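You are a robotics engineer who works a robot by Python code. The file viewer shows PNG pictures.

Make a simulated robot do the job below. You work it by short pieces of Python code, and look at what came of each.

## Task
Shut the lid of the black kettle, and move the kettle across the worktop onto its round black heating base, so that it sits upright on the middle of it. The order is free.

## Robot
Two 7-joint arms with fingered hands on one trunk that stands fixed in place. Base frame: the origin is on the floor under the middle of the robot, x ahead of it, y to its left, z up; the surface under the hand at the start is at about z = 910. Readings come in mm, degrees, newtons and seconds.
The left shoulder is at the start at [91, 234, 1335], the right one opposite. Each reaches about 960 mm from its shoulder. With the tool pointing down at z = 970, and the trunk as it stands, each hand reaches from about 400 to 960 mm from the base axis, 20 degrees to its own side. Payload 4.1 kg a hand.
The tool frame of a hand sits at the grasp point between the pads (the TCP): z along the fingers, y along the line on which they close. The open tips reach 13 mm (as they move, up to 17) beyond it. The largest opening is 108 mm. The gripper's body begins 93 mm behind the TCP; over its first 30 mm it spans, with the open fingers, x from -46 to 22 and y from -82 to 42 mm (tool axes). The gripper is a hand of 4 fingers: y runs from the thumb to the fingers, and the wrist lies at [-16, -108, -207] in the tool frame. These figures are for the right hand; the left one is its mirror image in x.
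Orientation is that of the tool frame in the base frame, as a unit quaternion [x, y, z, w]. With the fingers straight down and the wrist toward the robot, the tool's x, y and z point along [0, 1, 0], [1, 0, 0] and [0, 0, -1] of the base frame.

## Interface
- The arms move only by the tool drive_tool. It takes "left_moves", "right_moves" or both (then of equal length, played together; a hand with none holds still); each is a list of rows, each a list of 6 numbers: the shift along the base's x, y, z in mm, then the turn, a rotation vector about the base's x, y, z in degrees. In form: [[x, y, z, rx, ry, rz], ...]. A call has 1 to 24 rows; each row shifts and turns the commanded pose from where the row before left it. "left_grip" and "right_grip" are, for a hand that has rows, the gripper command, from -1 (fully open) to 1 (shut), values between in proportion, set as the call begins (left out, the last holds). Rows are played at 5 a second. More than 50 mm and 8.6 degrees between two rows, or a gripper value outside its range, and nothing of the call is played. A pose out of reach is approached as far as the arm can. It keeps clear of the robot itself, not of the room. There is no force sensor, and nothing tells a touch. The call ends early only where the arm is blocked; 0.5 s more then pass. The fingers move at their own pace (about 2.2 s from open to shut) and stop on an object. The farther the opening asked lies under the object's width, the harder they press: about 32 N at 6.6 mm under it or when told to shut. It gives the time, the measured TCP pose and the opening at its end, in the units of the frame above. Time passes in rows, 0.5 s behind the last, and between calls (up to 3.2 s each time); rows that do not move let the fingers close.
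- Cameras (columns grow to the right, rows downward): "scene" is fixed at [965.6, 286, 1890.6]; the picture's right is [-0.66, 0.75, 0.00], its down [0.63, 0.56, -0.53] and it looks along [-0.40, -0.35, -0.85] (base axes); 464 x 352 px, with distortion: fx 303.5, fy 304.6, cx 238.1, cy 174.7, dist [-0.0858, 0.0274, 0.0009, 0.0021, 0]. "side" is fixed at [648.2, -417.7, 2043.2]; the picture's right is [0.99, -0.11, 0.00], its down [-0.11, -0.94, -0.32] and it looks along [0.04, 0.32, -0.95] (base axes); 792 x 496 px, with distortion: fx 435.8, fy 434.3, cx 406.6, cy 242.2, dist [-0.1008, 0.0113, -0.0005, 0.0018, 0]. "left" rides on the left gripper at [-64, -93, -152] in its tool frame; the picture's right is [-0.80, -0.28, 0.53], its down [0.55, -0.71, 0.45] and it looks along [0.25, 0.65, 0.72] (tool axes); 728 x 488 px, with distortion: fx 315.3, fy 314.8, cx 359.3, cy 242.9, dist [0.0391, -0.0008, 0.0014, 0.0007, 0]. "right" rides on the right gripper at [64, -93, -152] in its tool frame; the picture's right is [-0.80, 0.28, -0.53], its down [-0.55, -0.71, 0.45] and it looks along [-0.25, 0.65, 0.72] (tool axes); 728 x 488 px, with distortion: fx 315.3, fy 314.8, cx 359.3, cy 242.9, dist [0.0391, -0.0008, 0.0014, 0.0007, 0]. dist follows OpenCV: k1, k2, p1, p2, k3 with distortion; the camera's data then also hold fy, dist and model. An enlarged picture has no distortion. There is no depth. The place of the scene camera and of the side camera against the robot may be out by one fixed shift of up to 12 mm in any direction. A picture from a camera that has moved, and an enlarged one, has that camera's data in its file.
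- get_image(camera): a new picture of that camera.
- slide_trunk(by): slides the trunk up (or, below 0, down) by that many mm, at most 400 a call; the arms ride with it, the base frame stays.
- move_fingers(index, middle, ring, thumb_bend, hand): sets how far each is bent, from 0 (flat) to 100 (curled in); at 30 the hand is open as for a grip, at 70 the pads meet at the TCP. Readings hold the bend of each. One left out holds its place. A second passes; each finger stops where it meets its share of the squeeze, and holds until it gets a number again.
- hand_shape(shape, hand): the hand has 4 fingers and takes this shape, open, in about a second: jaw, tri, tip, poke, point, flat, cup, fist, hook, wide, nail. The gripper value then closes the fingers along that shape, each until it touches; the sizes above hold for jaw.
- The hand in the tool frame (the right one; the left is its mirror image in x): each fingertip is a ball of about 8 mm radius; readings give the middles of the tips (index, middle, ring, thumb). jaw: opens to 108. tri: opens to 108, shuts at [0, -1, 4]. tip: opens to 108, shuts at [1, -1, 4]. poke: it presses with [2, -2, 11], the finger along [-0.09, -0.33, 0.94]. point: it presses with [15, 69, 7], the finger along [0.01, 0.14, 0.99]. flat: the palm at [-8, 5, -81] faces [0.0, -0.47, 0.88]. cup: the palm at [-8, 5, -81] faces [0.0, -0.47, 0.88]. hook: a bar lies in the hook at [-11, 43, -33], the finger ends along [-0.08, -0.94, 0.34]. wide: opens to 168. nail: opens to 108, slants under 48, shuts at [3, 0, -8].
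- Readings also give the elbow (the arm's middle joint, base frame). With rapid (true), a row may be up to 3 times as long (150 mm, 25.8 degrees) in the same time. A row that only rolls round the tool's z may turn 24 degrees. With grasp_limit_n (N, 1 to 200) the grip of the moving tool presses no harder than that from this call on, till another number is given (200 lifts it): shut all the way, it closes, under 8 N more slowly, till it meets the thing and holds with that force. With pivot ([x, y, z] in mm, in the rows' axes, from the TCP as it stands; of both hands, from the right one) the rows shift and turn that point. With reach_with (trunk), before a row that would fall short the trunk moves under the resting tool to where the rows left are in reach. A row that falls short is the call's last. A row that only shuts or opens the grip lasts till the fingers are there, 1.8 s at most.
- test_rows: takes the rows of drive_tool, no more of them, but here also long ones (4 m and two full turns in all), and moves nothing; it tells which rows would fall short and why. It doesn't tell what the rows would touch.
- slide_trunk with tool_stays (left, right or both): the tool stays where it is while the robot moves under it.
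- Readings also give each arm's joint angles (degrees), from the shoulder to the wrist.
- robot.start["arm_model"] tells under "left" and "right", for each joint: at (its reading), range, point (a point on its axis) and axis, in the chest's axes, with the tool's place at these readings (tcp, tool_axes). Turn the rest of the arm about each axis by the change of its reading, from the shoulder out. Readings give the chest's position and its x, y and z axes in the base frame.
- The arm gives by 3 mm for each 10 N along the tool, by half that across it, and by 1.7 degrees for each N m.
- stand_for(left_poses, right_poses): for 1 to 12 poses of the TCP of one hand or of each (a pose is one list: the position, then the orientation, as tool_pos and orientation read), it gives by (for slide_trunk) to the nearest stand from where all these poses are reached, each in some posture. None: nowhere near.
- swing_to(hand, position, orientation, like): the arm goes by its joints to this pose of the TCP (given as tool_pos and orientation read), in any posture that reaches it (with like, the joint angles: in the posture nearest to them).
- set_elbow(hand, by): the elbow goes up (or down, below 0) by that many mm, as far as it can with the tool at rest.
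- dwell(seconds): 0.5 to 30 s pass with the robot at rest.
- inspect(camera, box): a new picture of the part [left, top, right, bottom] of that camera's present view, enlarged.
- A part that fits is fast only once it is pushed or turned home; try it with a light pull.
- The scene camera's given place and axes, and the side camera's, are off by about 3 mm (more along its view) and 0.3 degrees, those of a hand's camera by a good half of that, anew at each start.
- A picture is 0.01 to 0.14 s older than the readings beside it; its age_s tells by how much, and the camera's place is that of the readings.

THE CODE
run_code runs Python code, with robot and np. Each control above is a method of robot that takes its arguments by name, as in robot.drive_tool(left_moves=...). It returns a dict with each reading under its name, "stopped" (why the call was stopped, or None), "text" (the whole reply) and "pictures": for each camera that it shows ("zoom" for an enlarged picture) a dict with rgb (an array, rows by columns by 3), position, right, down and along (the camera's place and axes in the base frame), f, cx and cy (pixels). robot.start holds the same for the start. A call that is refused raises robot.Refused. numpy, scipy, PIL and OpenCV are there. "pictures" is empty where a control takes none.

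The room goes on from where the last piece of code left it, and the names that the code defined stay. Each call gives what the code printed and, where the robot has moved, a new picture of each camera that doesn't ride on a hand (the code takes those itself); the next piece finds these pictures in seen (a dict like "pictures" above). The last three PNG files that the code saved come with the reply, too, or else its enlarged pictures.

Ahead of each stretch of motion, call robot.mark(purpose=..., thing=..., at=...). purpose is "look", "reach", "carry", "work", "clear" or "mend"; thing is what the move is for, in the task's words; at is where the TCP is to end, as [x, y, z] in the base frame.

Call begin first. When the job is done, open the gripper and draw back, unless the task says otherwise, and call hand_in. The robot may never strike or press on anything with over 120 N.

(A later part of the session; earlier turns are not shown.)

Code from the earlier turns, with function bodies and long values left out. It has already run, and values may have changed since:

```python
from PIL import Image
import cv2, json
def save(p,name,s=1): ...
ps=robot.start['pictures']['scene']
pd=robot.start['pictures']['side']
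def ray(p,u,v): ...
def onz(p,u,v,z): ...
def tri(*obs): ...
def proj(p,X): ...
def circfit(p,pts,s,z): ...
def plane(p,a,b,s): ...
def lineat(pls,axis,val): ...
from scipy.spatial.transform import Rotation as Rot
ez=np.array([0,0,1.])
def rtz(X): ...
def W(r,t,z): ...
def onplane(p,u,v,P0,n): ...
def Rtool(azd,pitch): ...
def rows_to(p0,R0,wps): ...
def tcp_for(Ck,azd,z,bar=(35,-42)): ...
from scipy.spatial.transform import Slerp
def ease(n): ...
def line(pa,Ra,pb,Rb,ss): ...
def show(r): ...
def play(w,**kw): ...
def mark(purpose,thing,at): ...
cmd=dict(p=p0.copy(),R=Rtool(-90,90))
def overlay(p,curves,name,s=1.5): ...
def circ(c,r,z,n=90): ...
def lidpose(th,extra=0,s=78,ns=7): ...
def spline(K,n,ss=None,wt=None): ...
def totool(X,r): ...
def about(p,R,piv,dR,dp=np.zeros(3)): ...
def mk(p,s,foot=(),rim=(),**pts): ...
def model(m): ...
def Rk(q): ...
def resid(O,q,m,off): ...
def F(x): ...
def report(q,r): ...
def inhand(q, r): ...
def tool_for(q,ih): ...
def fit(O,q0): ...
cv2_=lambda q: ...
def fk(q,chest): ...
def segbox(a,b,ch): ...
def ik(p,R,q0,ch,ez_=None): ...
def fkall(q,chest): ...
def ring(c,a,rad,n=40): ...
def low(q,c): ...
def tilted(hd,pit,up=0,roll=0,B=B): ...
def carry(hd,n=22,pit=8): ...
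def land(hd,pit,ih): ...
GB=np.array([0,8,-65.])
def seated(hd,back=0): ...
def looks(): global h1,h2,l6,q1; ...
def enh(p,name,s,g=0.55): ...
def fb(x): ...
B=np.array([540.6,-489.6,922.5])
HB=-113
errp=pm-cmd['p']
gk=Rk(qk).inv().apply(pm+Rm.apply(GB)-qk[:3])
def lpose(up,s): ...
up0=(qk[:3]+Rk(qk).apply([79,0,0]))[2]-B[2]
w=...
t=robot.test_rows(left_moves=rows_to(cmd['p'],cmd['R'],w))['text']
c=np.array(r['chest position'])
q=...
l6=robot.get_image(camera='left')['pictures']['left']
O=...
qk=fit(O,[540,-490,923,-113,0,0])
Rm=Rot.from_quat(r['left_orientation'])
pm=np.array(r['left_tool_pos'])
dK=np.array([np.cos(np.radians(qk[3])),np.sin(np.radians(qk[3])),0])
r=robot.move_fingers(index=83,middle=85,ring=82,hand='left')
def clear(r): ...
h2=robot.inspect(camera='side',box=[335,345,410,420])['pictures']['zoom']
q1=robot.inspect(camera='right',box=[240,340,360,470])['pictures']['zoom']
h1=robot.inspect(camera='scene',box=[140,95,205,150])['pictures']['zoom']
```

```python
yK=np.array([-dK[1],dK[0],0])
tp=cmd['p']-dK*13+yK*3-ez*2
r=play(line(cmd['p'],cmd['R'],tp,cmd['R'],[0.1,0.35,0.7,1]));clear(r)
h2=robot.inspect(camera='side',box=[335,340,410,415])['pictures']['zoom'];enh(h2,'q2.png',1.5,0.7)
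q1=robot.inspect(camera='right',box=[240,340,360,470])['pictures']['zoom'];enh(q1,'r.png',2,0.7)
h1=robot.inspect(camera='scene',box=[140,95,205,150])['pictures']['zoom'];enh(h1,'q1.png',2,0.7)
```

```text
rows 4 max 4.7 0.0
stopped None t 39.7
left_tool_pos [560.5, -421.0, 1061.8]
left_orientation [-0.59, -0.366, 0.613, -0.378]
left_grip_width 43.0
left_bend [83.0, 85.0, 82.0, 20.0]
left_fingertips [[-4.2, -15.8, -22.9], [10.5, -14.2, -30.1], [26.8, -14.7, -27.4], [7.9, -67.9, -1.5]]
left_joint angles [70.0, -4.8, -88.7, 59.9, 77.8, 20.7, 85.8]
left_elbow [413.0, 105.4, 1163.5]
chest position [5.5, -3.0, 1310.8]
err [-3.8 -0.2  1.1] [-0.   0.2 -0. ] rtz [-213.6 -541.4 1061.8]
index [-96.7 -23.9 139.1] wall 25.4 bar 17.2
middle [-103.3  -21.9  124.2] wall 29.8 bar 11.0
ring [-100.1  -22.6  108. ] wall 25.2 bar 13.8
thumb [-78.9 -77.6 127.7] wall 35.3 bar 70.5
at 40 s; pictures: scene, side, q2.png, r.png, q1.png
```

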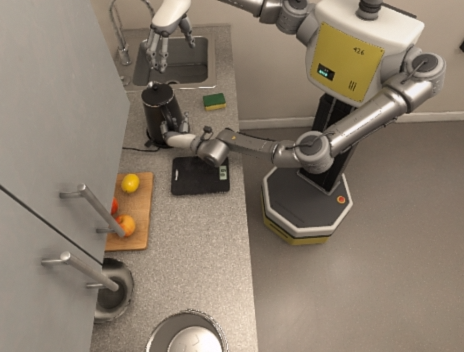

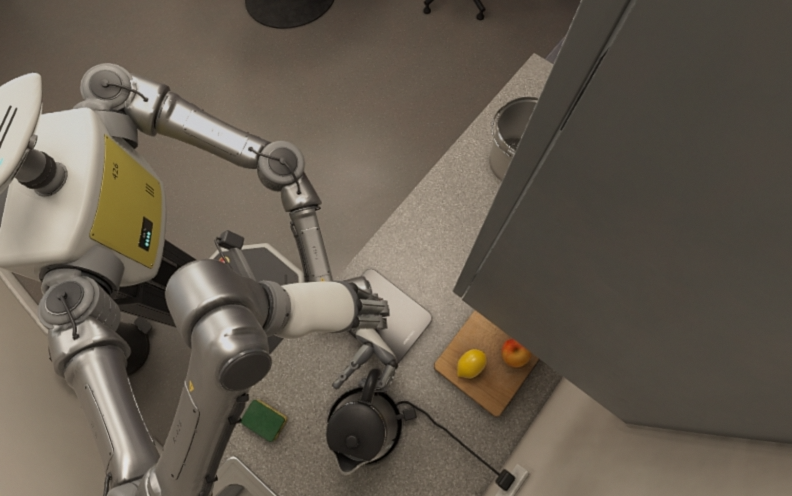

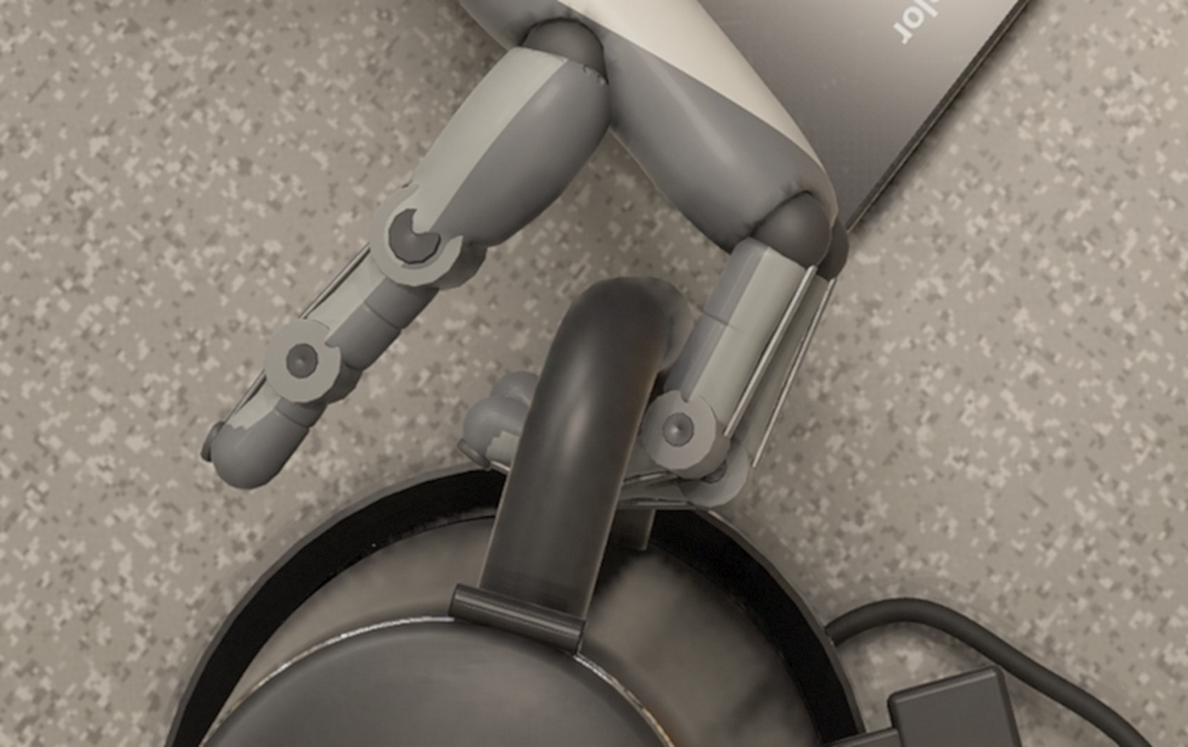

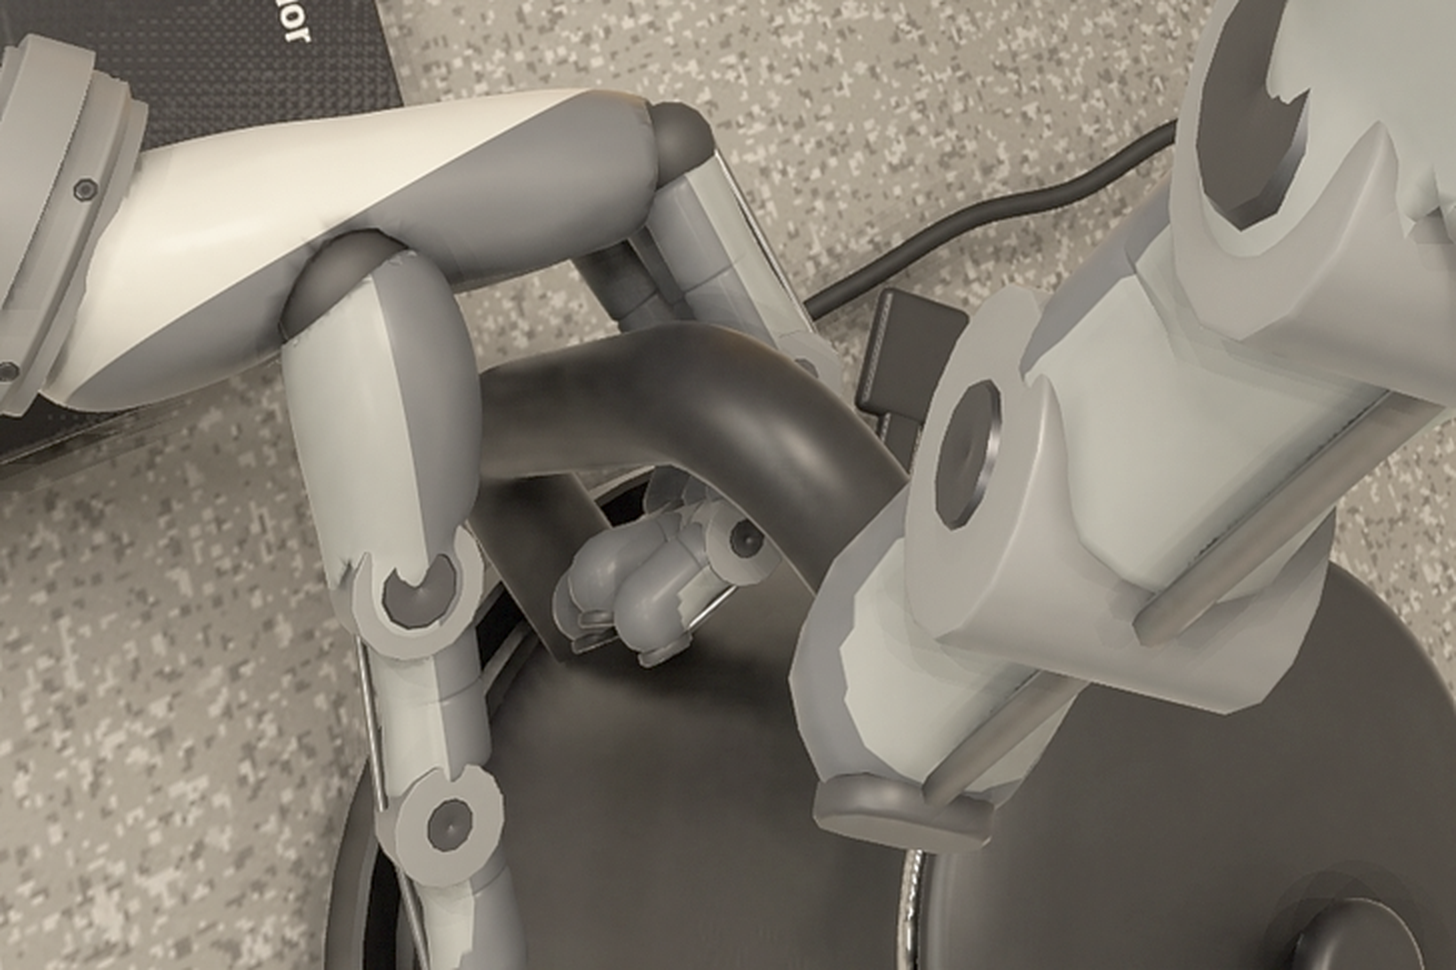

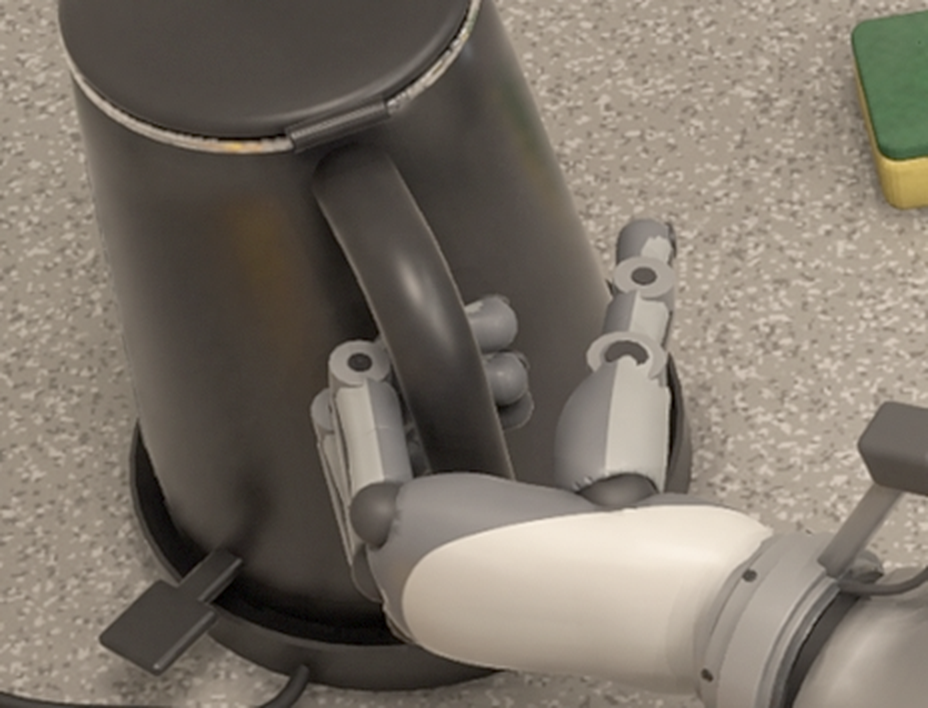

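```python
r=robot.move_fingers(index=77,middle=77,ring=76,thumb_bend=8,hand='left');show(r);clear(r)
h2=robot.inspect(camera='side',box=[325,340,410,415])['pictures']['zoom'];enh(h2,'q2.png',1.5,0.7)
Rm=Rot.from_quat(r['left_orientation']);pm=np.array(r['left_tool_pos'])
print('bar in tool',[Rm.inv().apply(qk[:3]+Rk(qk).apply([-124.5,0,h])-pm).round(1) for h in (105,140)])
```

```text
stopped None t 40.6
left_tool_pos [561.6, -421.3, 1062.9]
left_orientation [-0.59, -0.366, 0.613, -0.378]
left_grip_width 55.2
left_bend [77.0, 77.0, 76.0, 16.0]
left_fingertips [[-4.7, -9.1, -9.7], [10.8, -7.3, -12.4], [27.5, -6.6, -11.7], [9.1, -77.3, -4.4]]
left_joint angles [70.1, -4.9, -88.8, 59.7, 77.8, 20.7, 86.0]
left_elbow [413.0, 106.4, 1163.8]
chest position [5.5, -3.0, 1310.8]
err [-2.7 -0.5  2.2] [-0.   0.2 -0. ] rtz [-214.5 -540.7 1062.9]
index [-83.2 -17.1 141.1] wall 10.9 bar 25.3
middle [-85.2 -15.2 125.5] wall 10.9 bar 22.6
ring [-83.9 -14.6 108.9] wall 7.9 bar 23.6
thumb [-82.6 -85.6 127.6] wall 43.6 bar 75.8
bar in tool [array([ 30. ,   4.9, -53.4]), array([ -5. ,   4.8, -52.2])]
at 41 s; pictures: scene, side, q2.png
```

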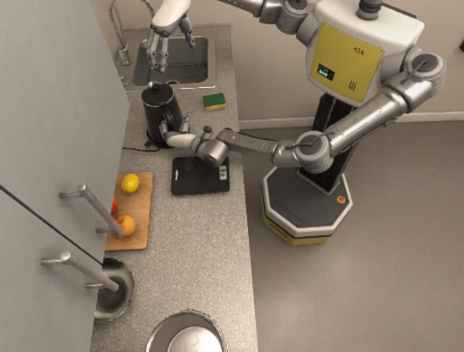

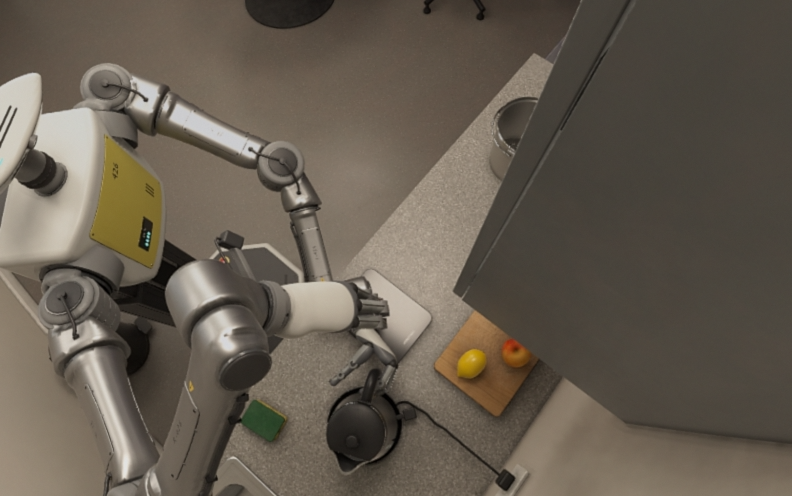

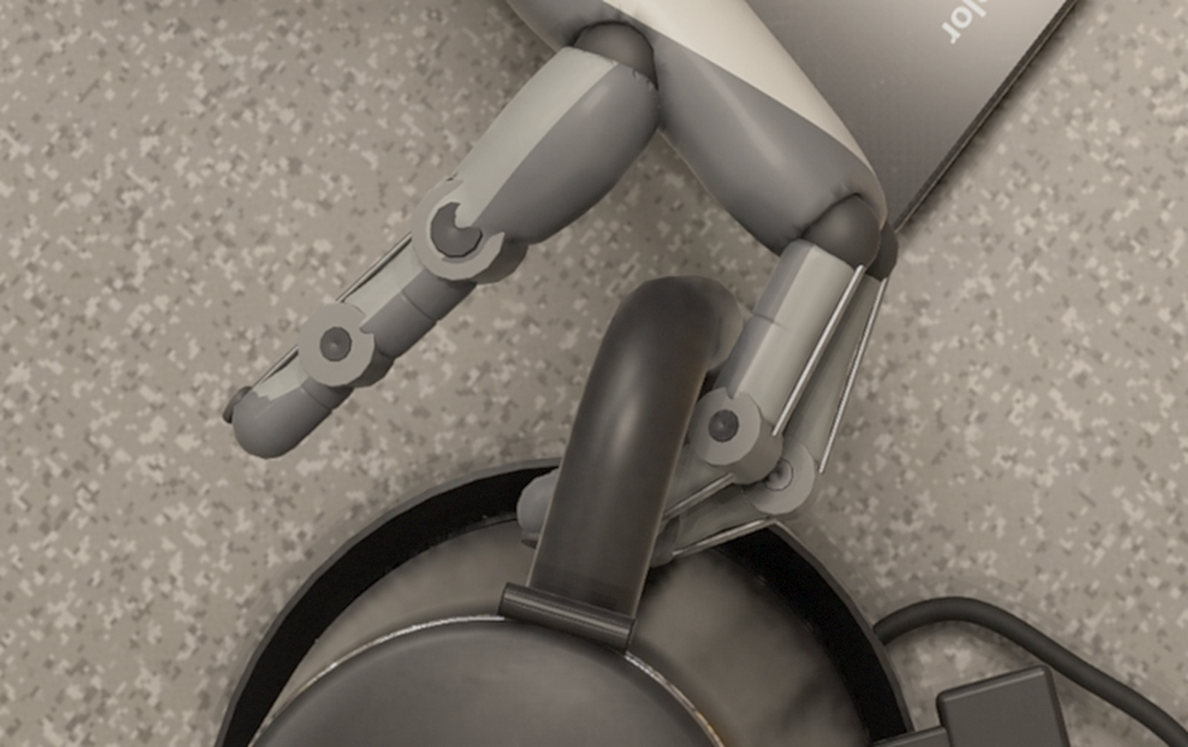

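```python
Rc=cmd['R'];pc=cmd['p'].copy()
K=[(5,-52,0),(-8,-45,0),(-28,-35,0),(-39,-15,0),(-40,15,2),(-38,70,30),(-30,120,75)]
w=[(pc+Rc.apply([0,5-y,-52-z])+ez*u,Rc) for y,z,u in spline(K,16)]
t=robot.test_rows(left_moves=rows_to(cmd['p'],cmd['R'],w))['text'];print(t);assert t.startswith('every')
mark('clear','black kettle',w[-1][0])
r=play(w)
r=robot.hand_shape(shape='jaw',hand='left');show(r)
l6=robot.get_image(camera='left')['pictures']['left'];save(l6,'l.png',2)
h1=robot.inspect(camera='scene',box=[120,70,210,160])['pictures']['zoom'];enh(h1,'q1.png',2,0.7)
h2=robot.inspect(camera='side',box=[305,360,425,485])['pictures']['zoom'];enh(h2,'q2.png',1.5,0.7)
```

```text
every row is in reach
left fingertips at the last pose, as now bent (base frame): [[666.0, -271.0, 1137.0], [669.0, -269.0, 1120.0], [670.0, -270.0, 1104.0], [603.0, -244.0, 1122.0]]
rows 16 max 21.8 0.0
stopped None t 44.1
left_tool_pos [668.3, -284.3, 1131.8]
left_orientation [-0.589, -0.366, 0.613, -0.378]
left_grip_width 56.5
left_bend [77.0, 77.0, 76.0, 13.0]
left_fingertips [[-6.3, -8.6, -7.6], [10.9, -6.6, -11.1], [27.5, -6.6, -11.7], [9.9, -78.6, -5.3]]
left_joint angles [79.9, 13.4, -98.8, 66.1, 69.9, 31.0, 109.0]
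left_elbow [465.0, 200.9, 1245.2]
chest position [5.4, -1.3, 1311.0]
err [-4.  -1.8  2.1] [-0.1  0.3  0. ] rtz [-170.7 -372.6 1131.8]
stopped None t 45.0
left_tool_pos [668.4, -284.3, 1131.7]
left_orientation [-0.59, -0.366, 0.613, -0.378]
left_grip_width 103.4
left_bend [31.0, 34.0, 33.0, 33.0]
left_fingertips [[-9.4, 60.9, 4.2], [9.6, 56.6, 5.9], [27.6, 57.4, 1.2], [7.1, -61.0, 1.6]]
left_joint angles [79.9, 13.4, -98.9, 66.1, 69.9, 31.1, 109.1]
left_elbow [465.0, 200.9, 1245.2]
chest position [5.4, -1.4, 1311.0]
err [-3.9 -1.8  2. ] [-0.   0.2 -0. ] rtz [-170.8 -372.6 1131.7]
at 45 s; pictures: scene, side, l.png, q1.png, q2.png
```

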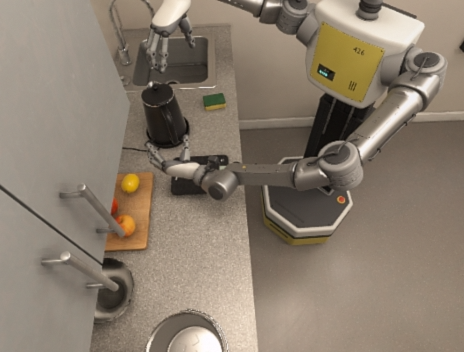

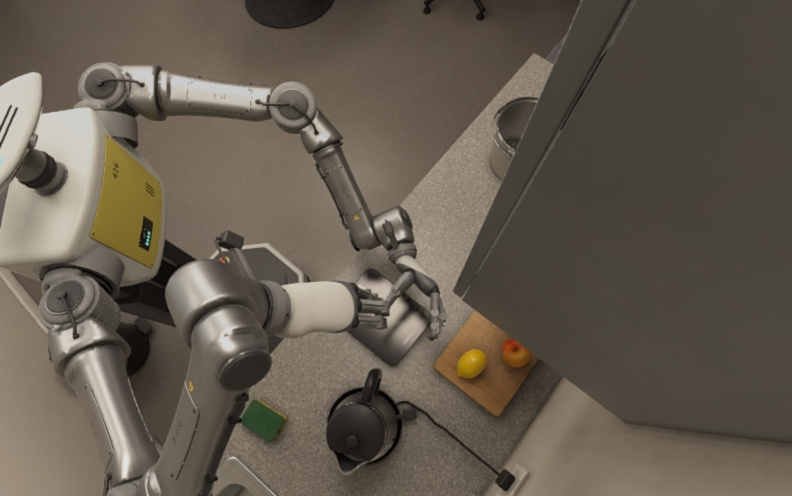

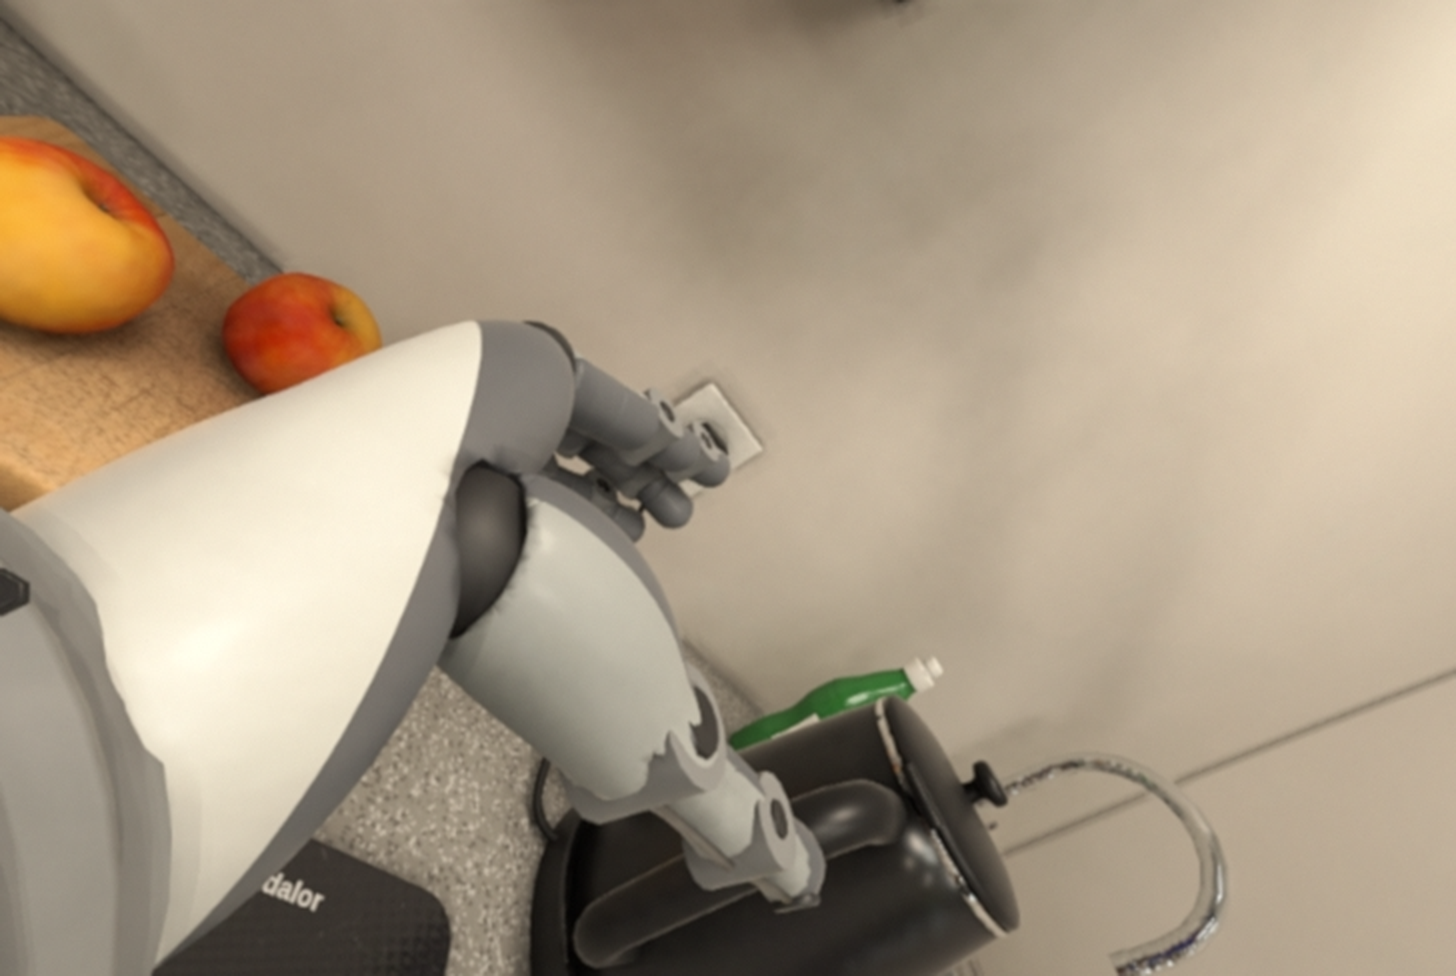

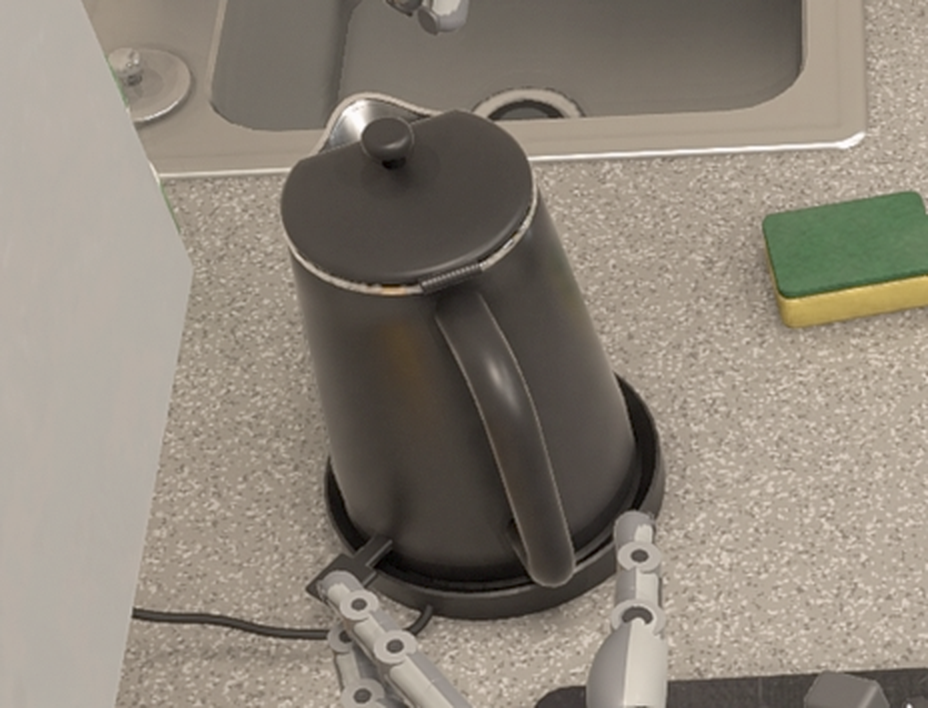

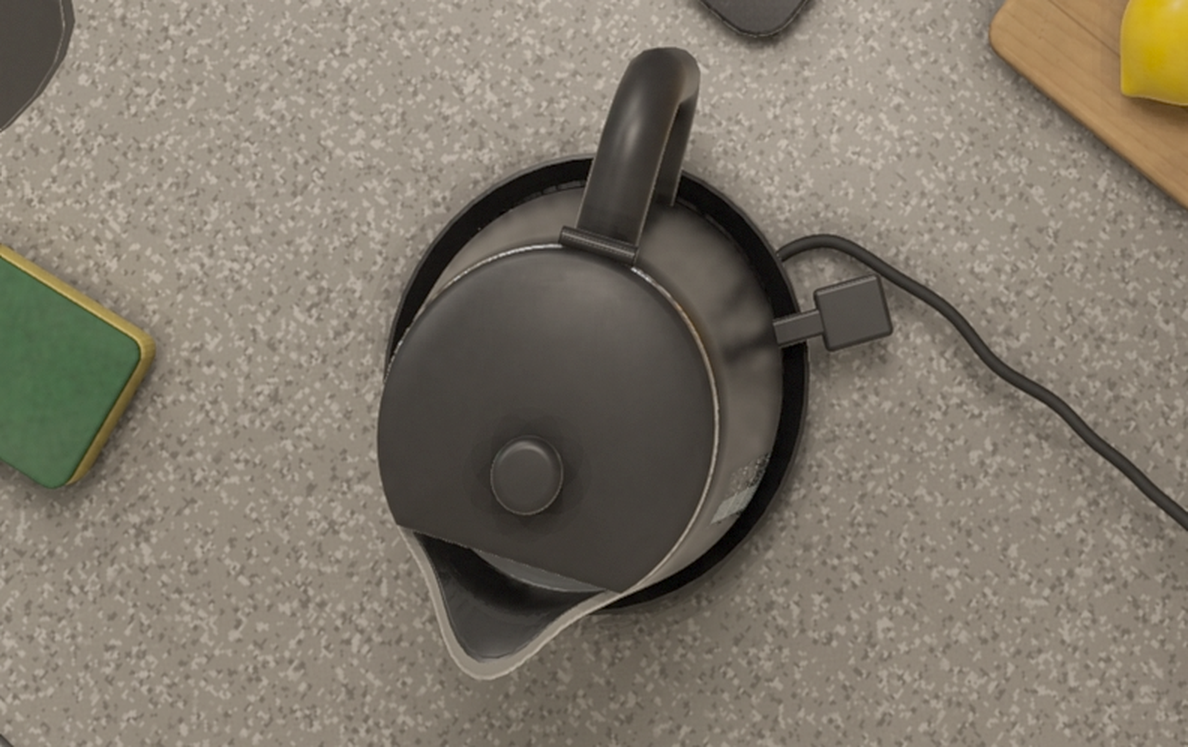

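```python
O={'side':mk(h2,1.5,[(455,258),(505,214),(570,188),(725,232),(763,284),(781,375),(765,470),(720,540),(665,580)],knob=(527,475),hR=(561,235),hL=(638,255),cR=(398,522),cL=(621,594),spout=(478,679)),
'scene':mk(h1,2,knob=(387,140),hR=(483,268),hL=(421,286),cL=(298,164),cR=(448,112),spout=(362,94))}
qf=fit(O,qk);print(qf.round(1).tolist())
print('base rim',circfit(h2,[(398,310),(440,230),(520,175),(590,155),(720,191),(780,265),(809,380),(785,490),(720,570),(650,605)],1.5,928),'foot',circfit(h2,O['side']['foot'],1.5,924))
save(robot.inspect(camera='left',box=[410,330,540,488])['pictures']['zoom'],'l.png',1.8)
a=robot.get_image(camera='side')['pictures']['side']['rgb'];b=robot.get_image(camera='scene')['pictures']['scene']['rgb']
d1=np.abs(cv2.GaussianBlur(a,(5,5),0).astype(int)-cv2.GaussianBlur(pd['rgb'],(5,5),0)).astype(float)
d2=np.abs(cv2.GaussianBlur(b,(5,5),0).astype(int)-cv2.GaussianBlur(ps['rgb'],(5,5),0)).astype(float)
Image.fromarray(np.clip(d1*3,0,255).astype(np.uint8)).save('d1.png');Image.fromarray(np.clip(d2*3,0,255).astype(np.uint8)).resize((928,704)).save('d2.png')
```

```text
rms 1.28 4.9
[541.6, -492.3, 926.1, -111.6, -0.5, -0.3]
base rim (array([ 537.4, -491.6,   90.4]), np.float64(1.1)) foot (array([ 536.6, -494. ,   80.4]), np.float64(1.5))
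at 45 s; pictures: l.png, d1.png, d2.png
```

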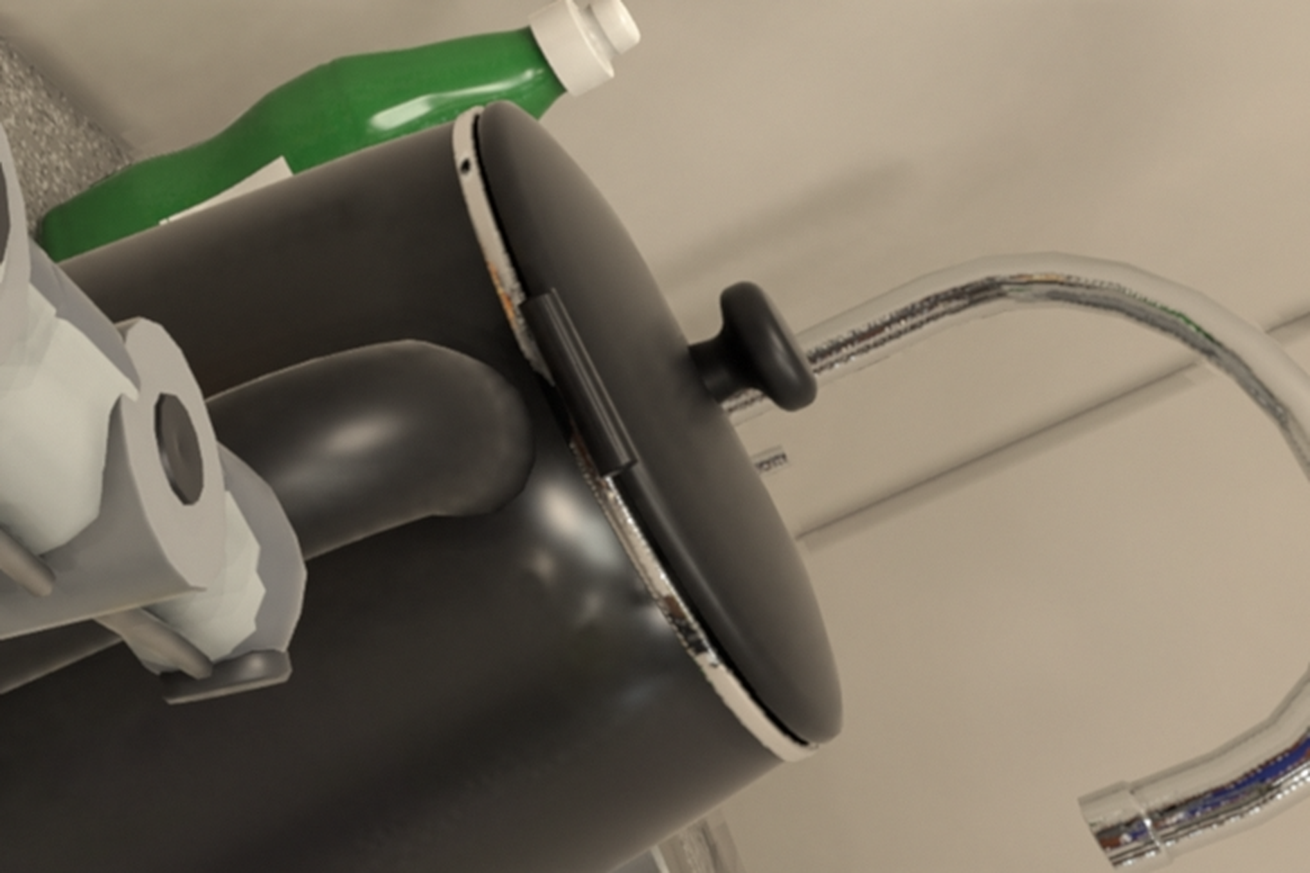

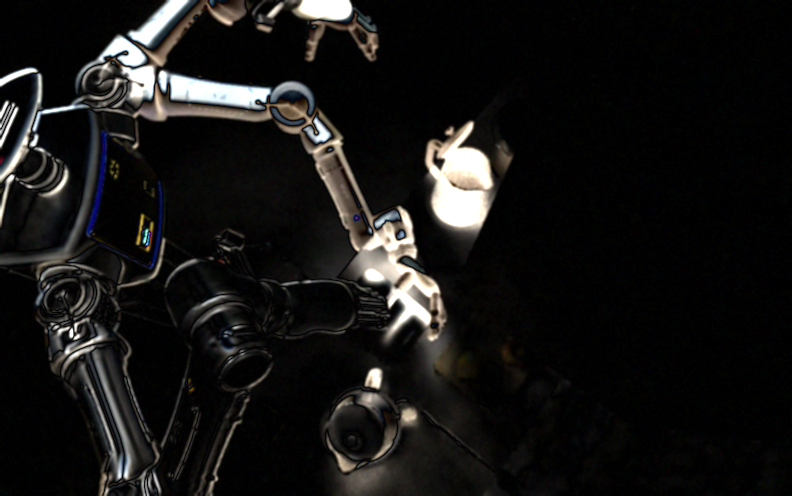

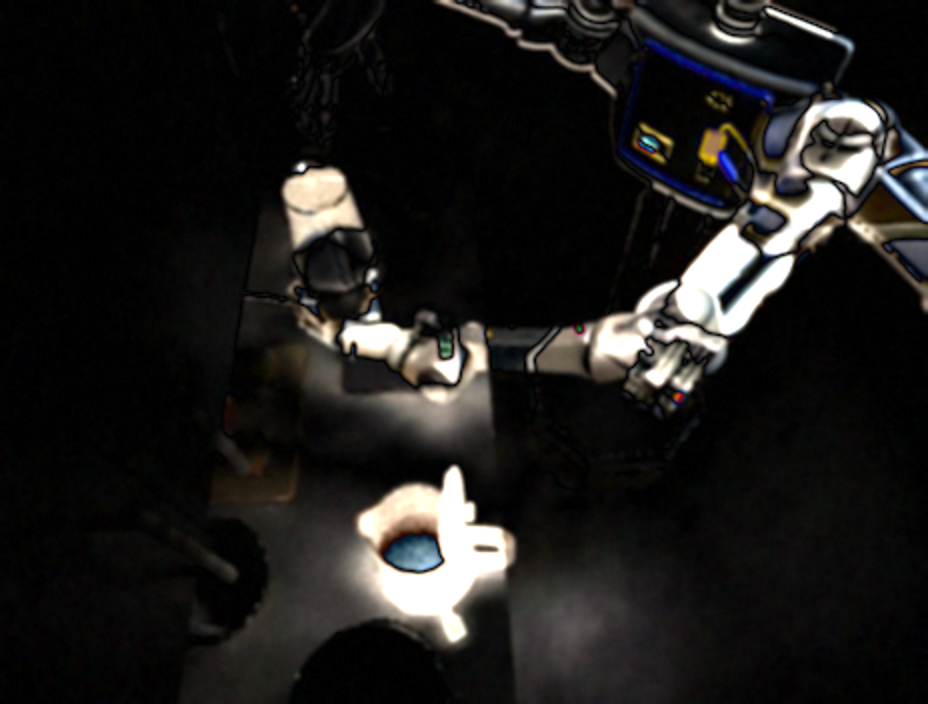

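Request:
hand_in()

```text
Handed in.
```

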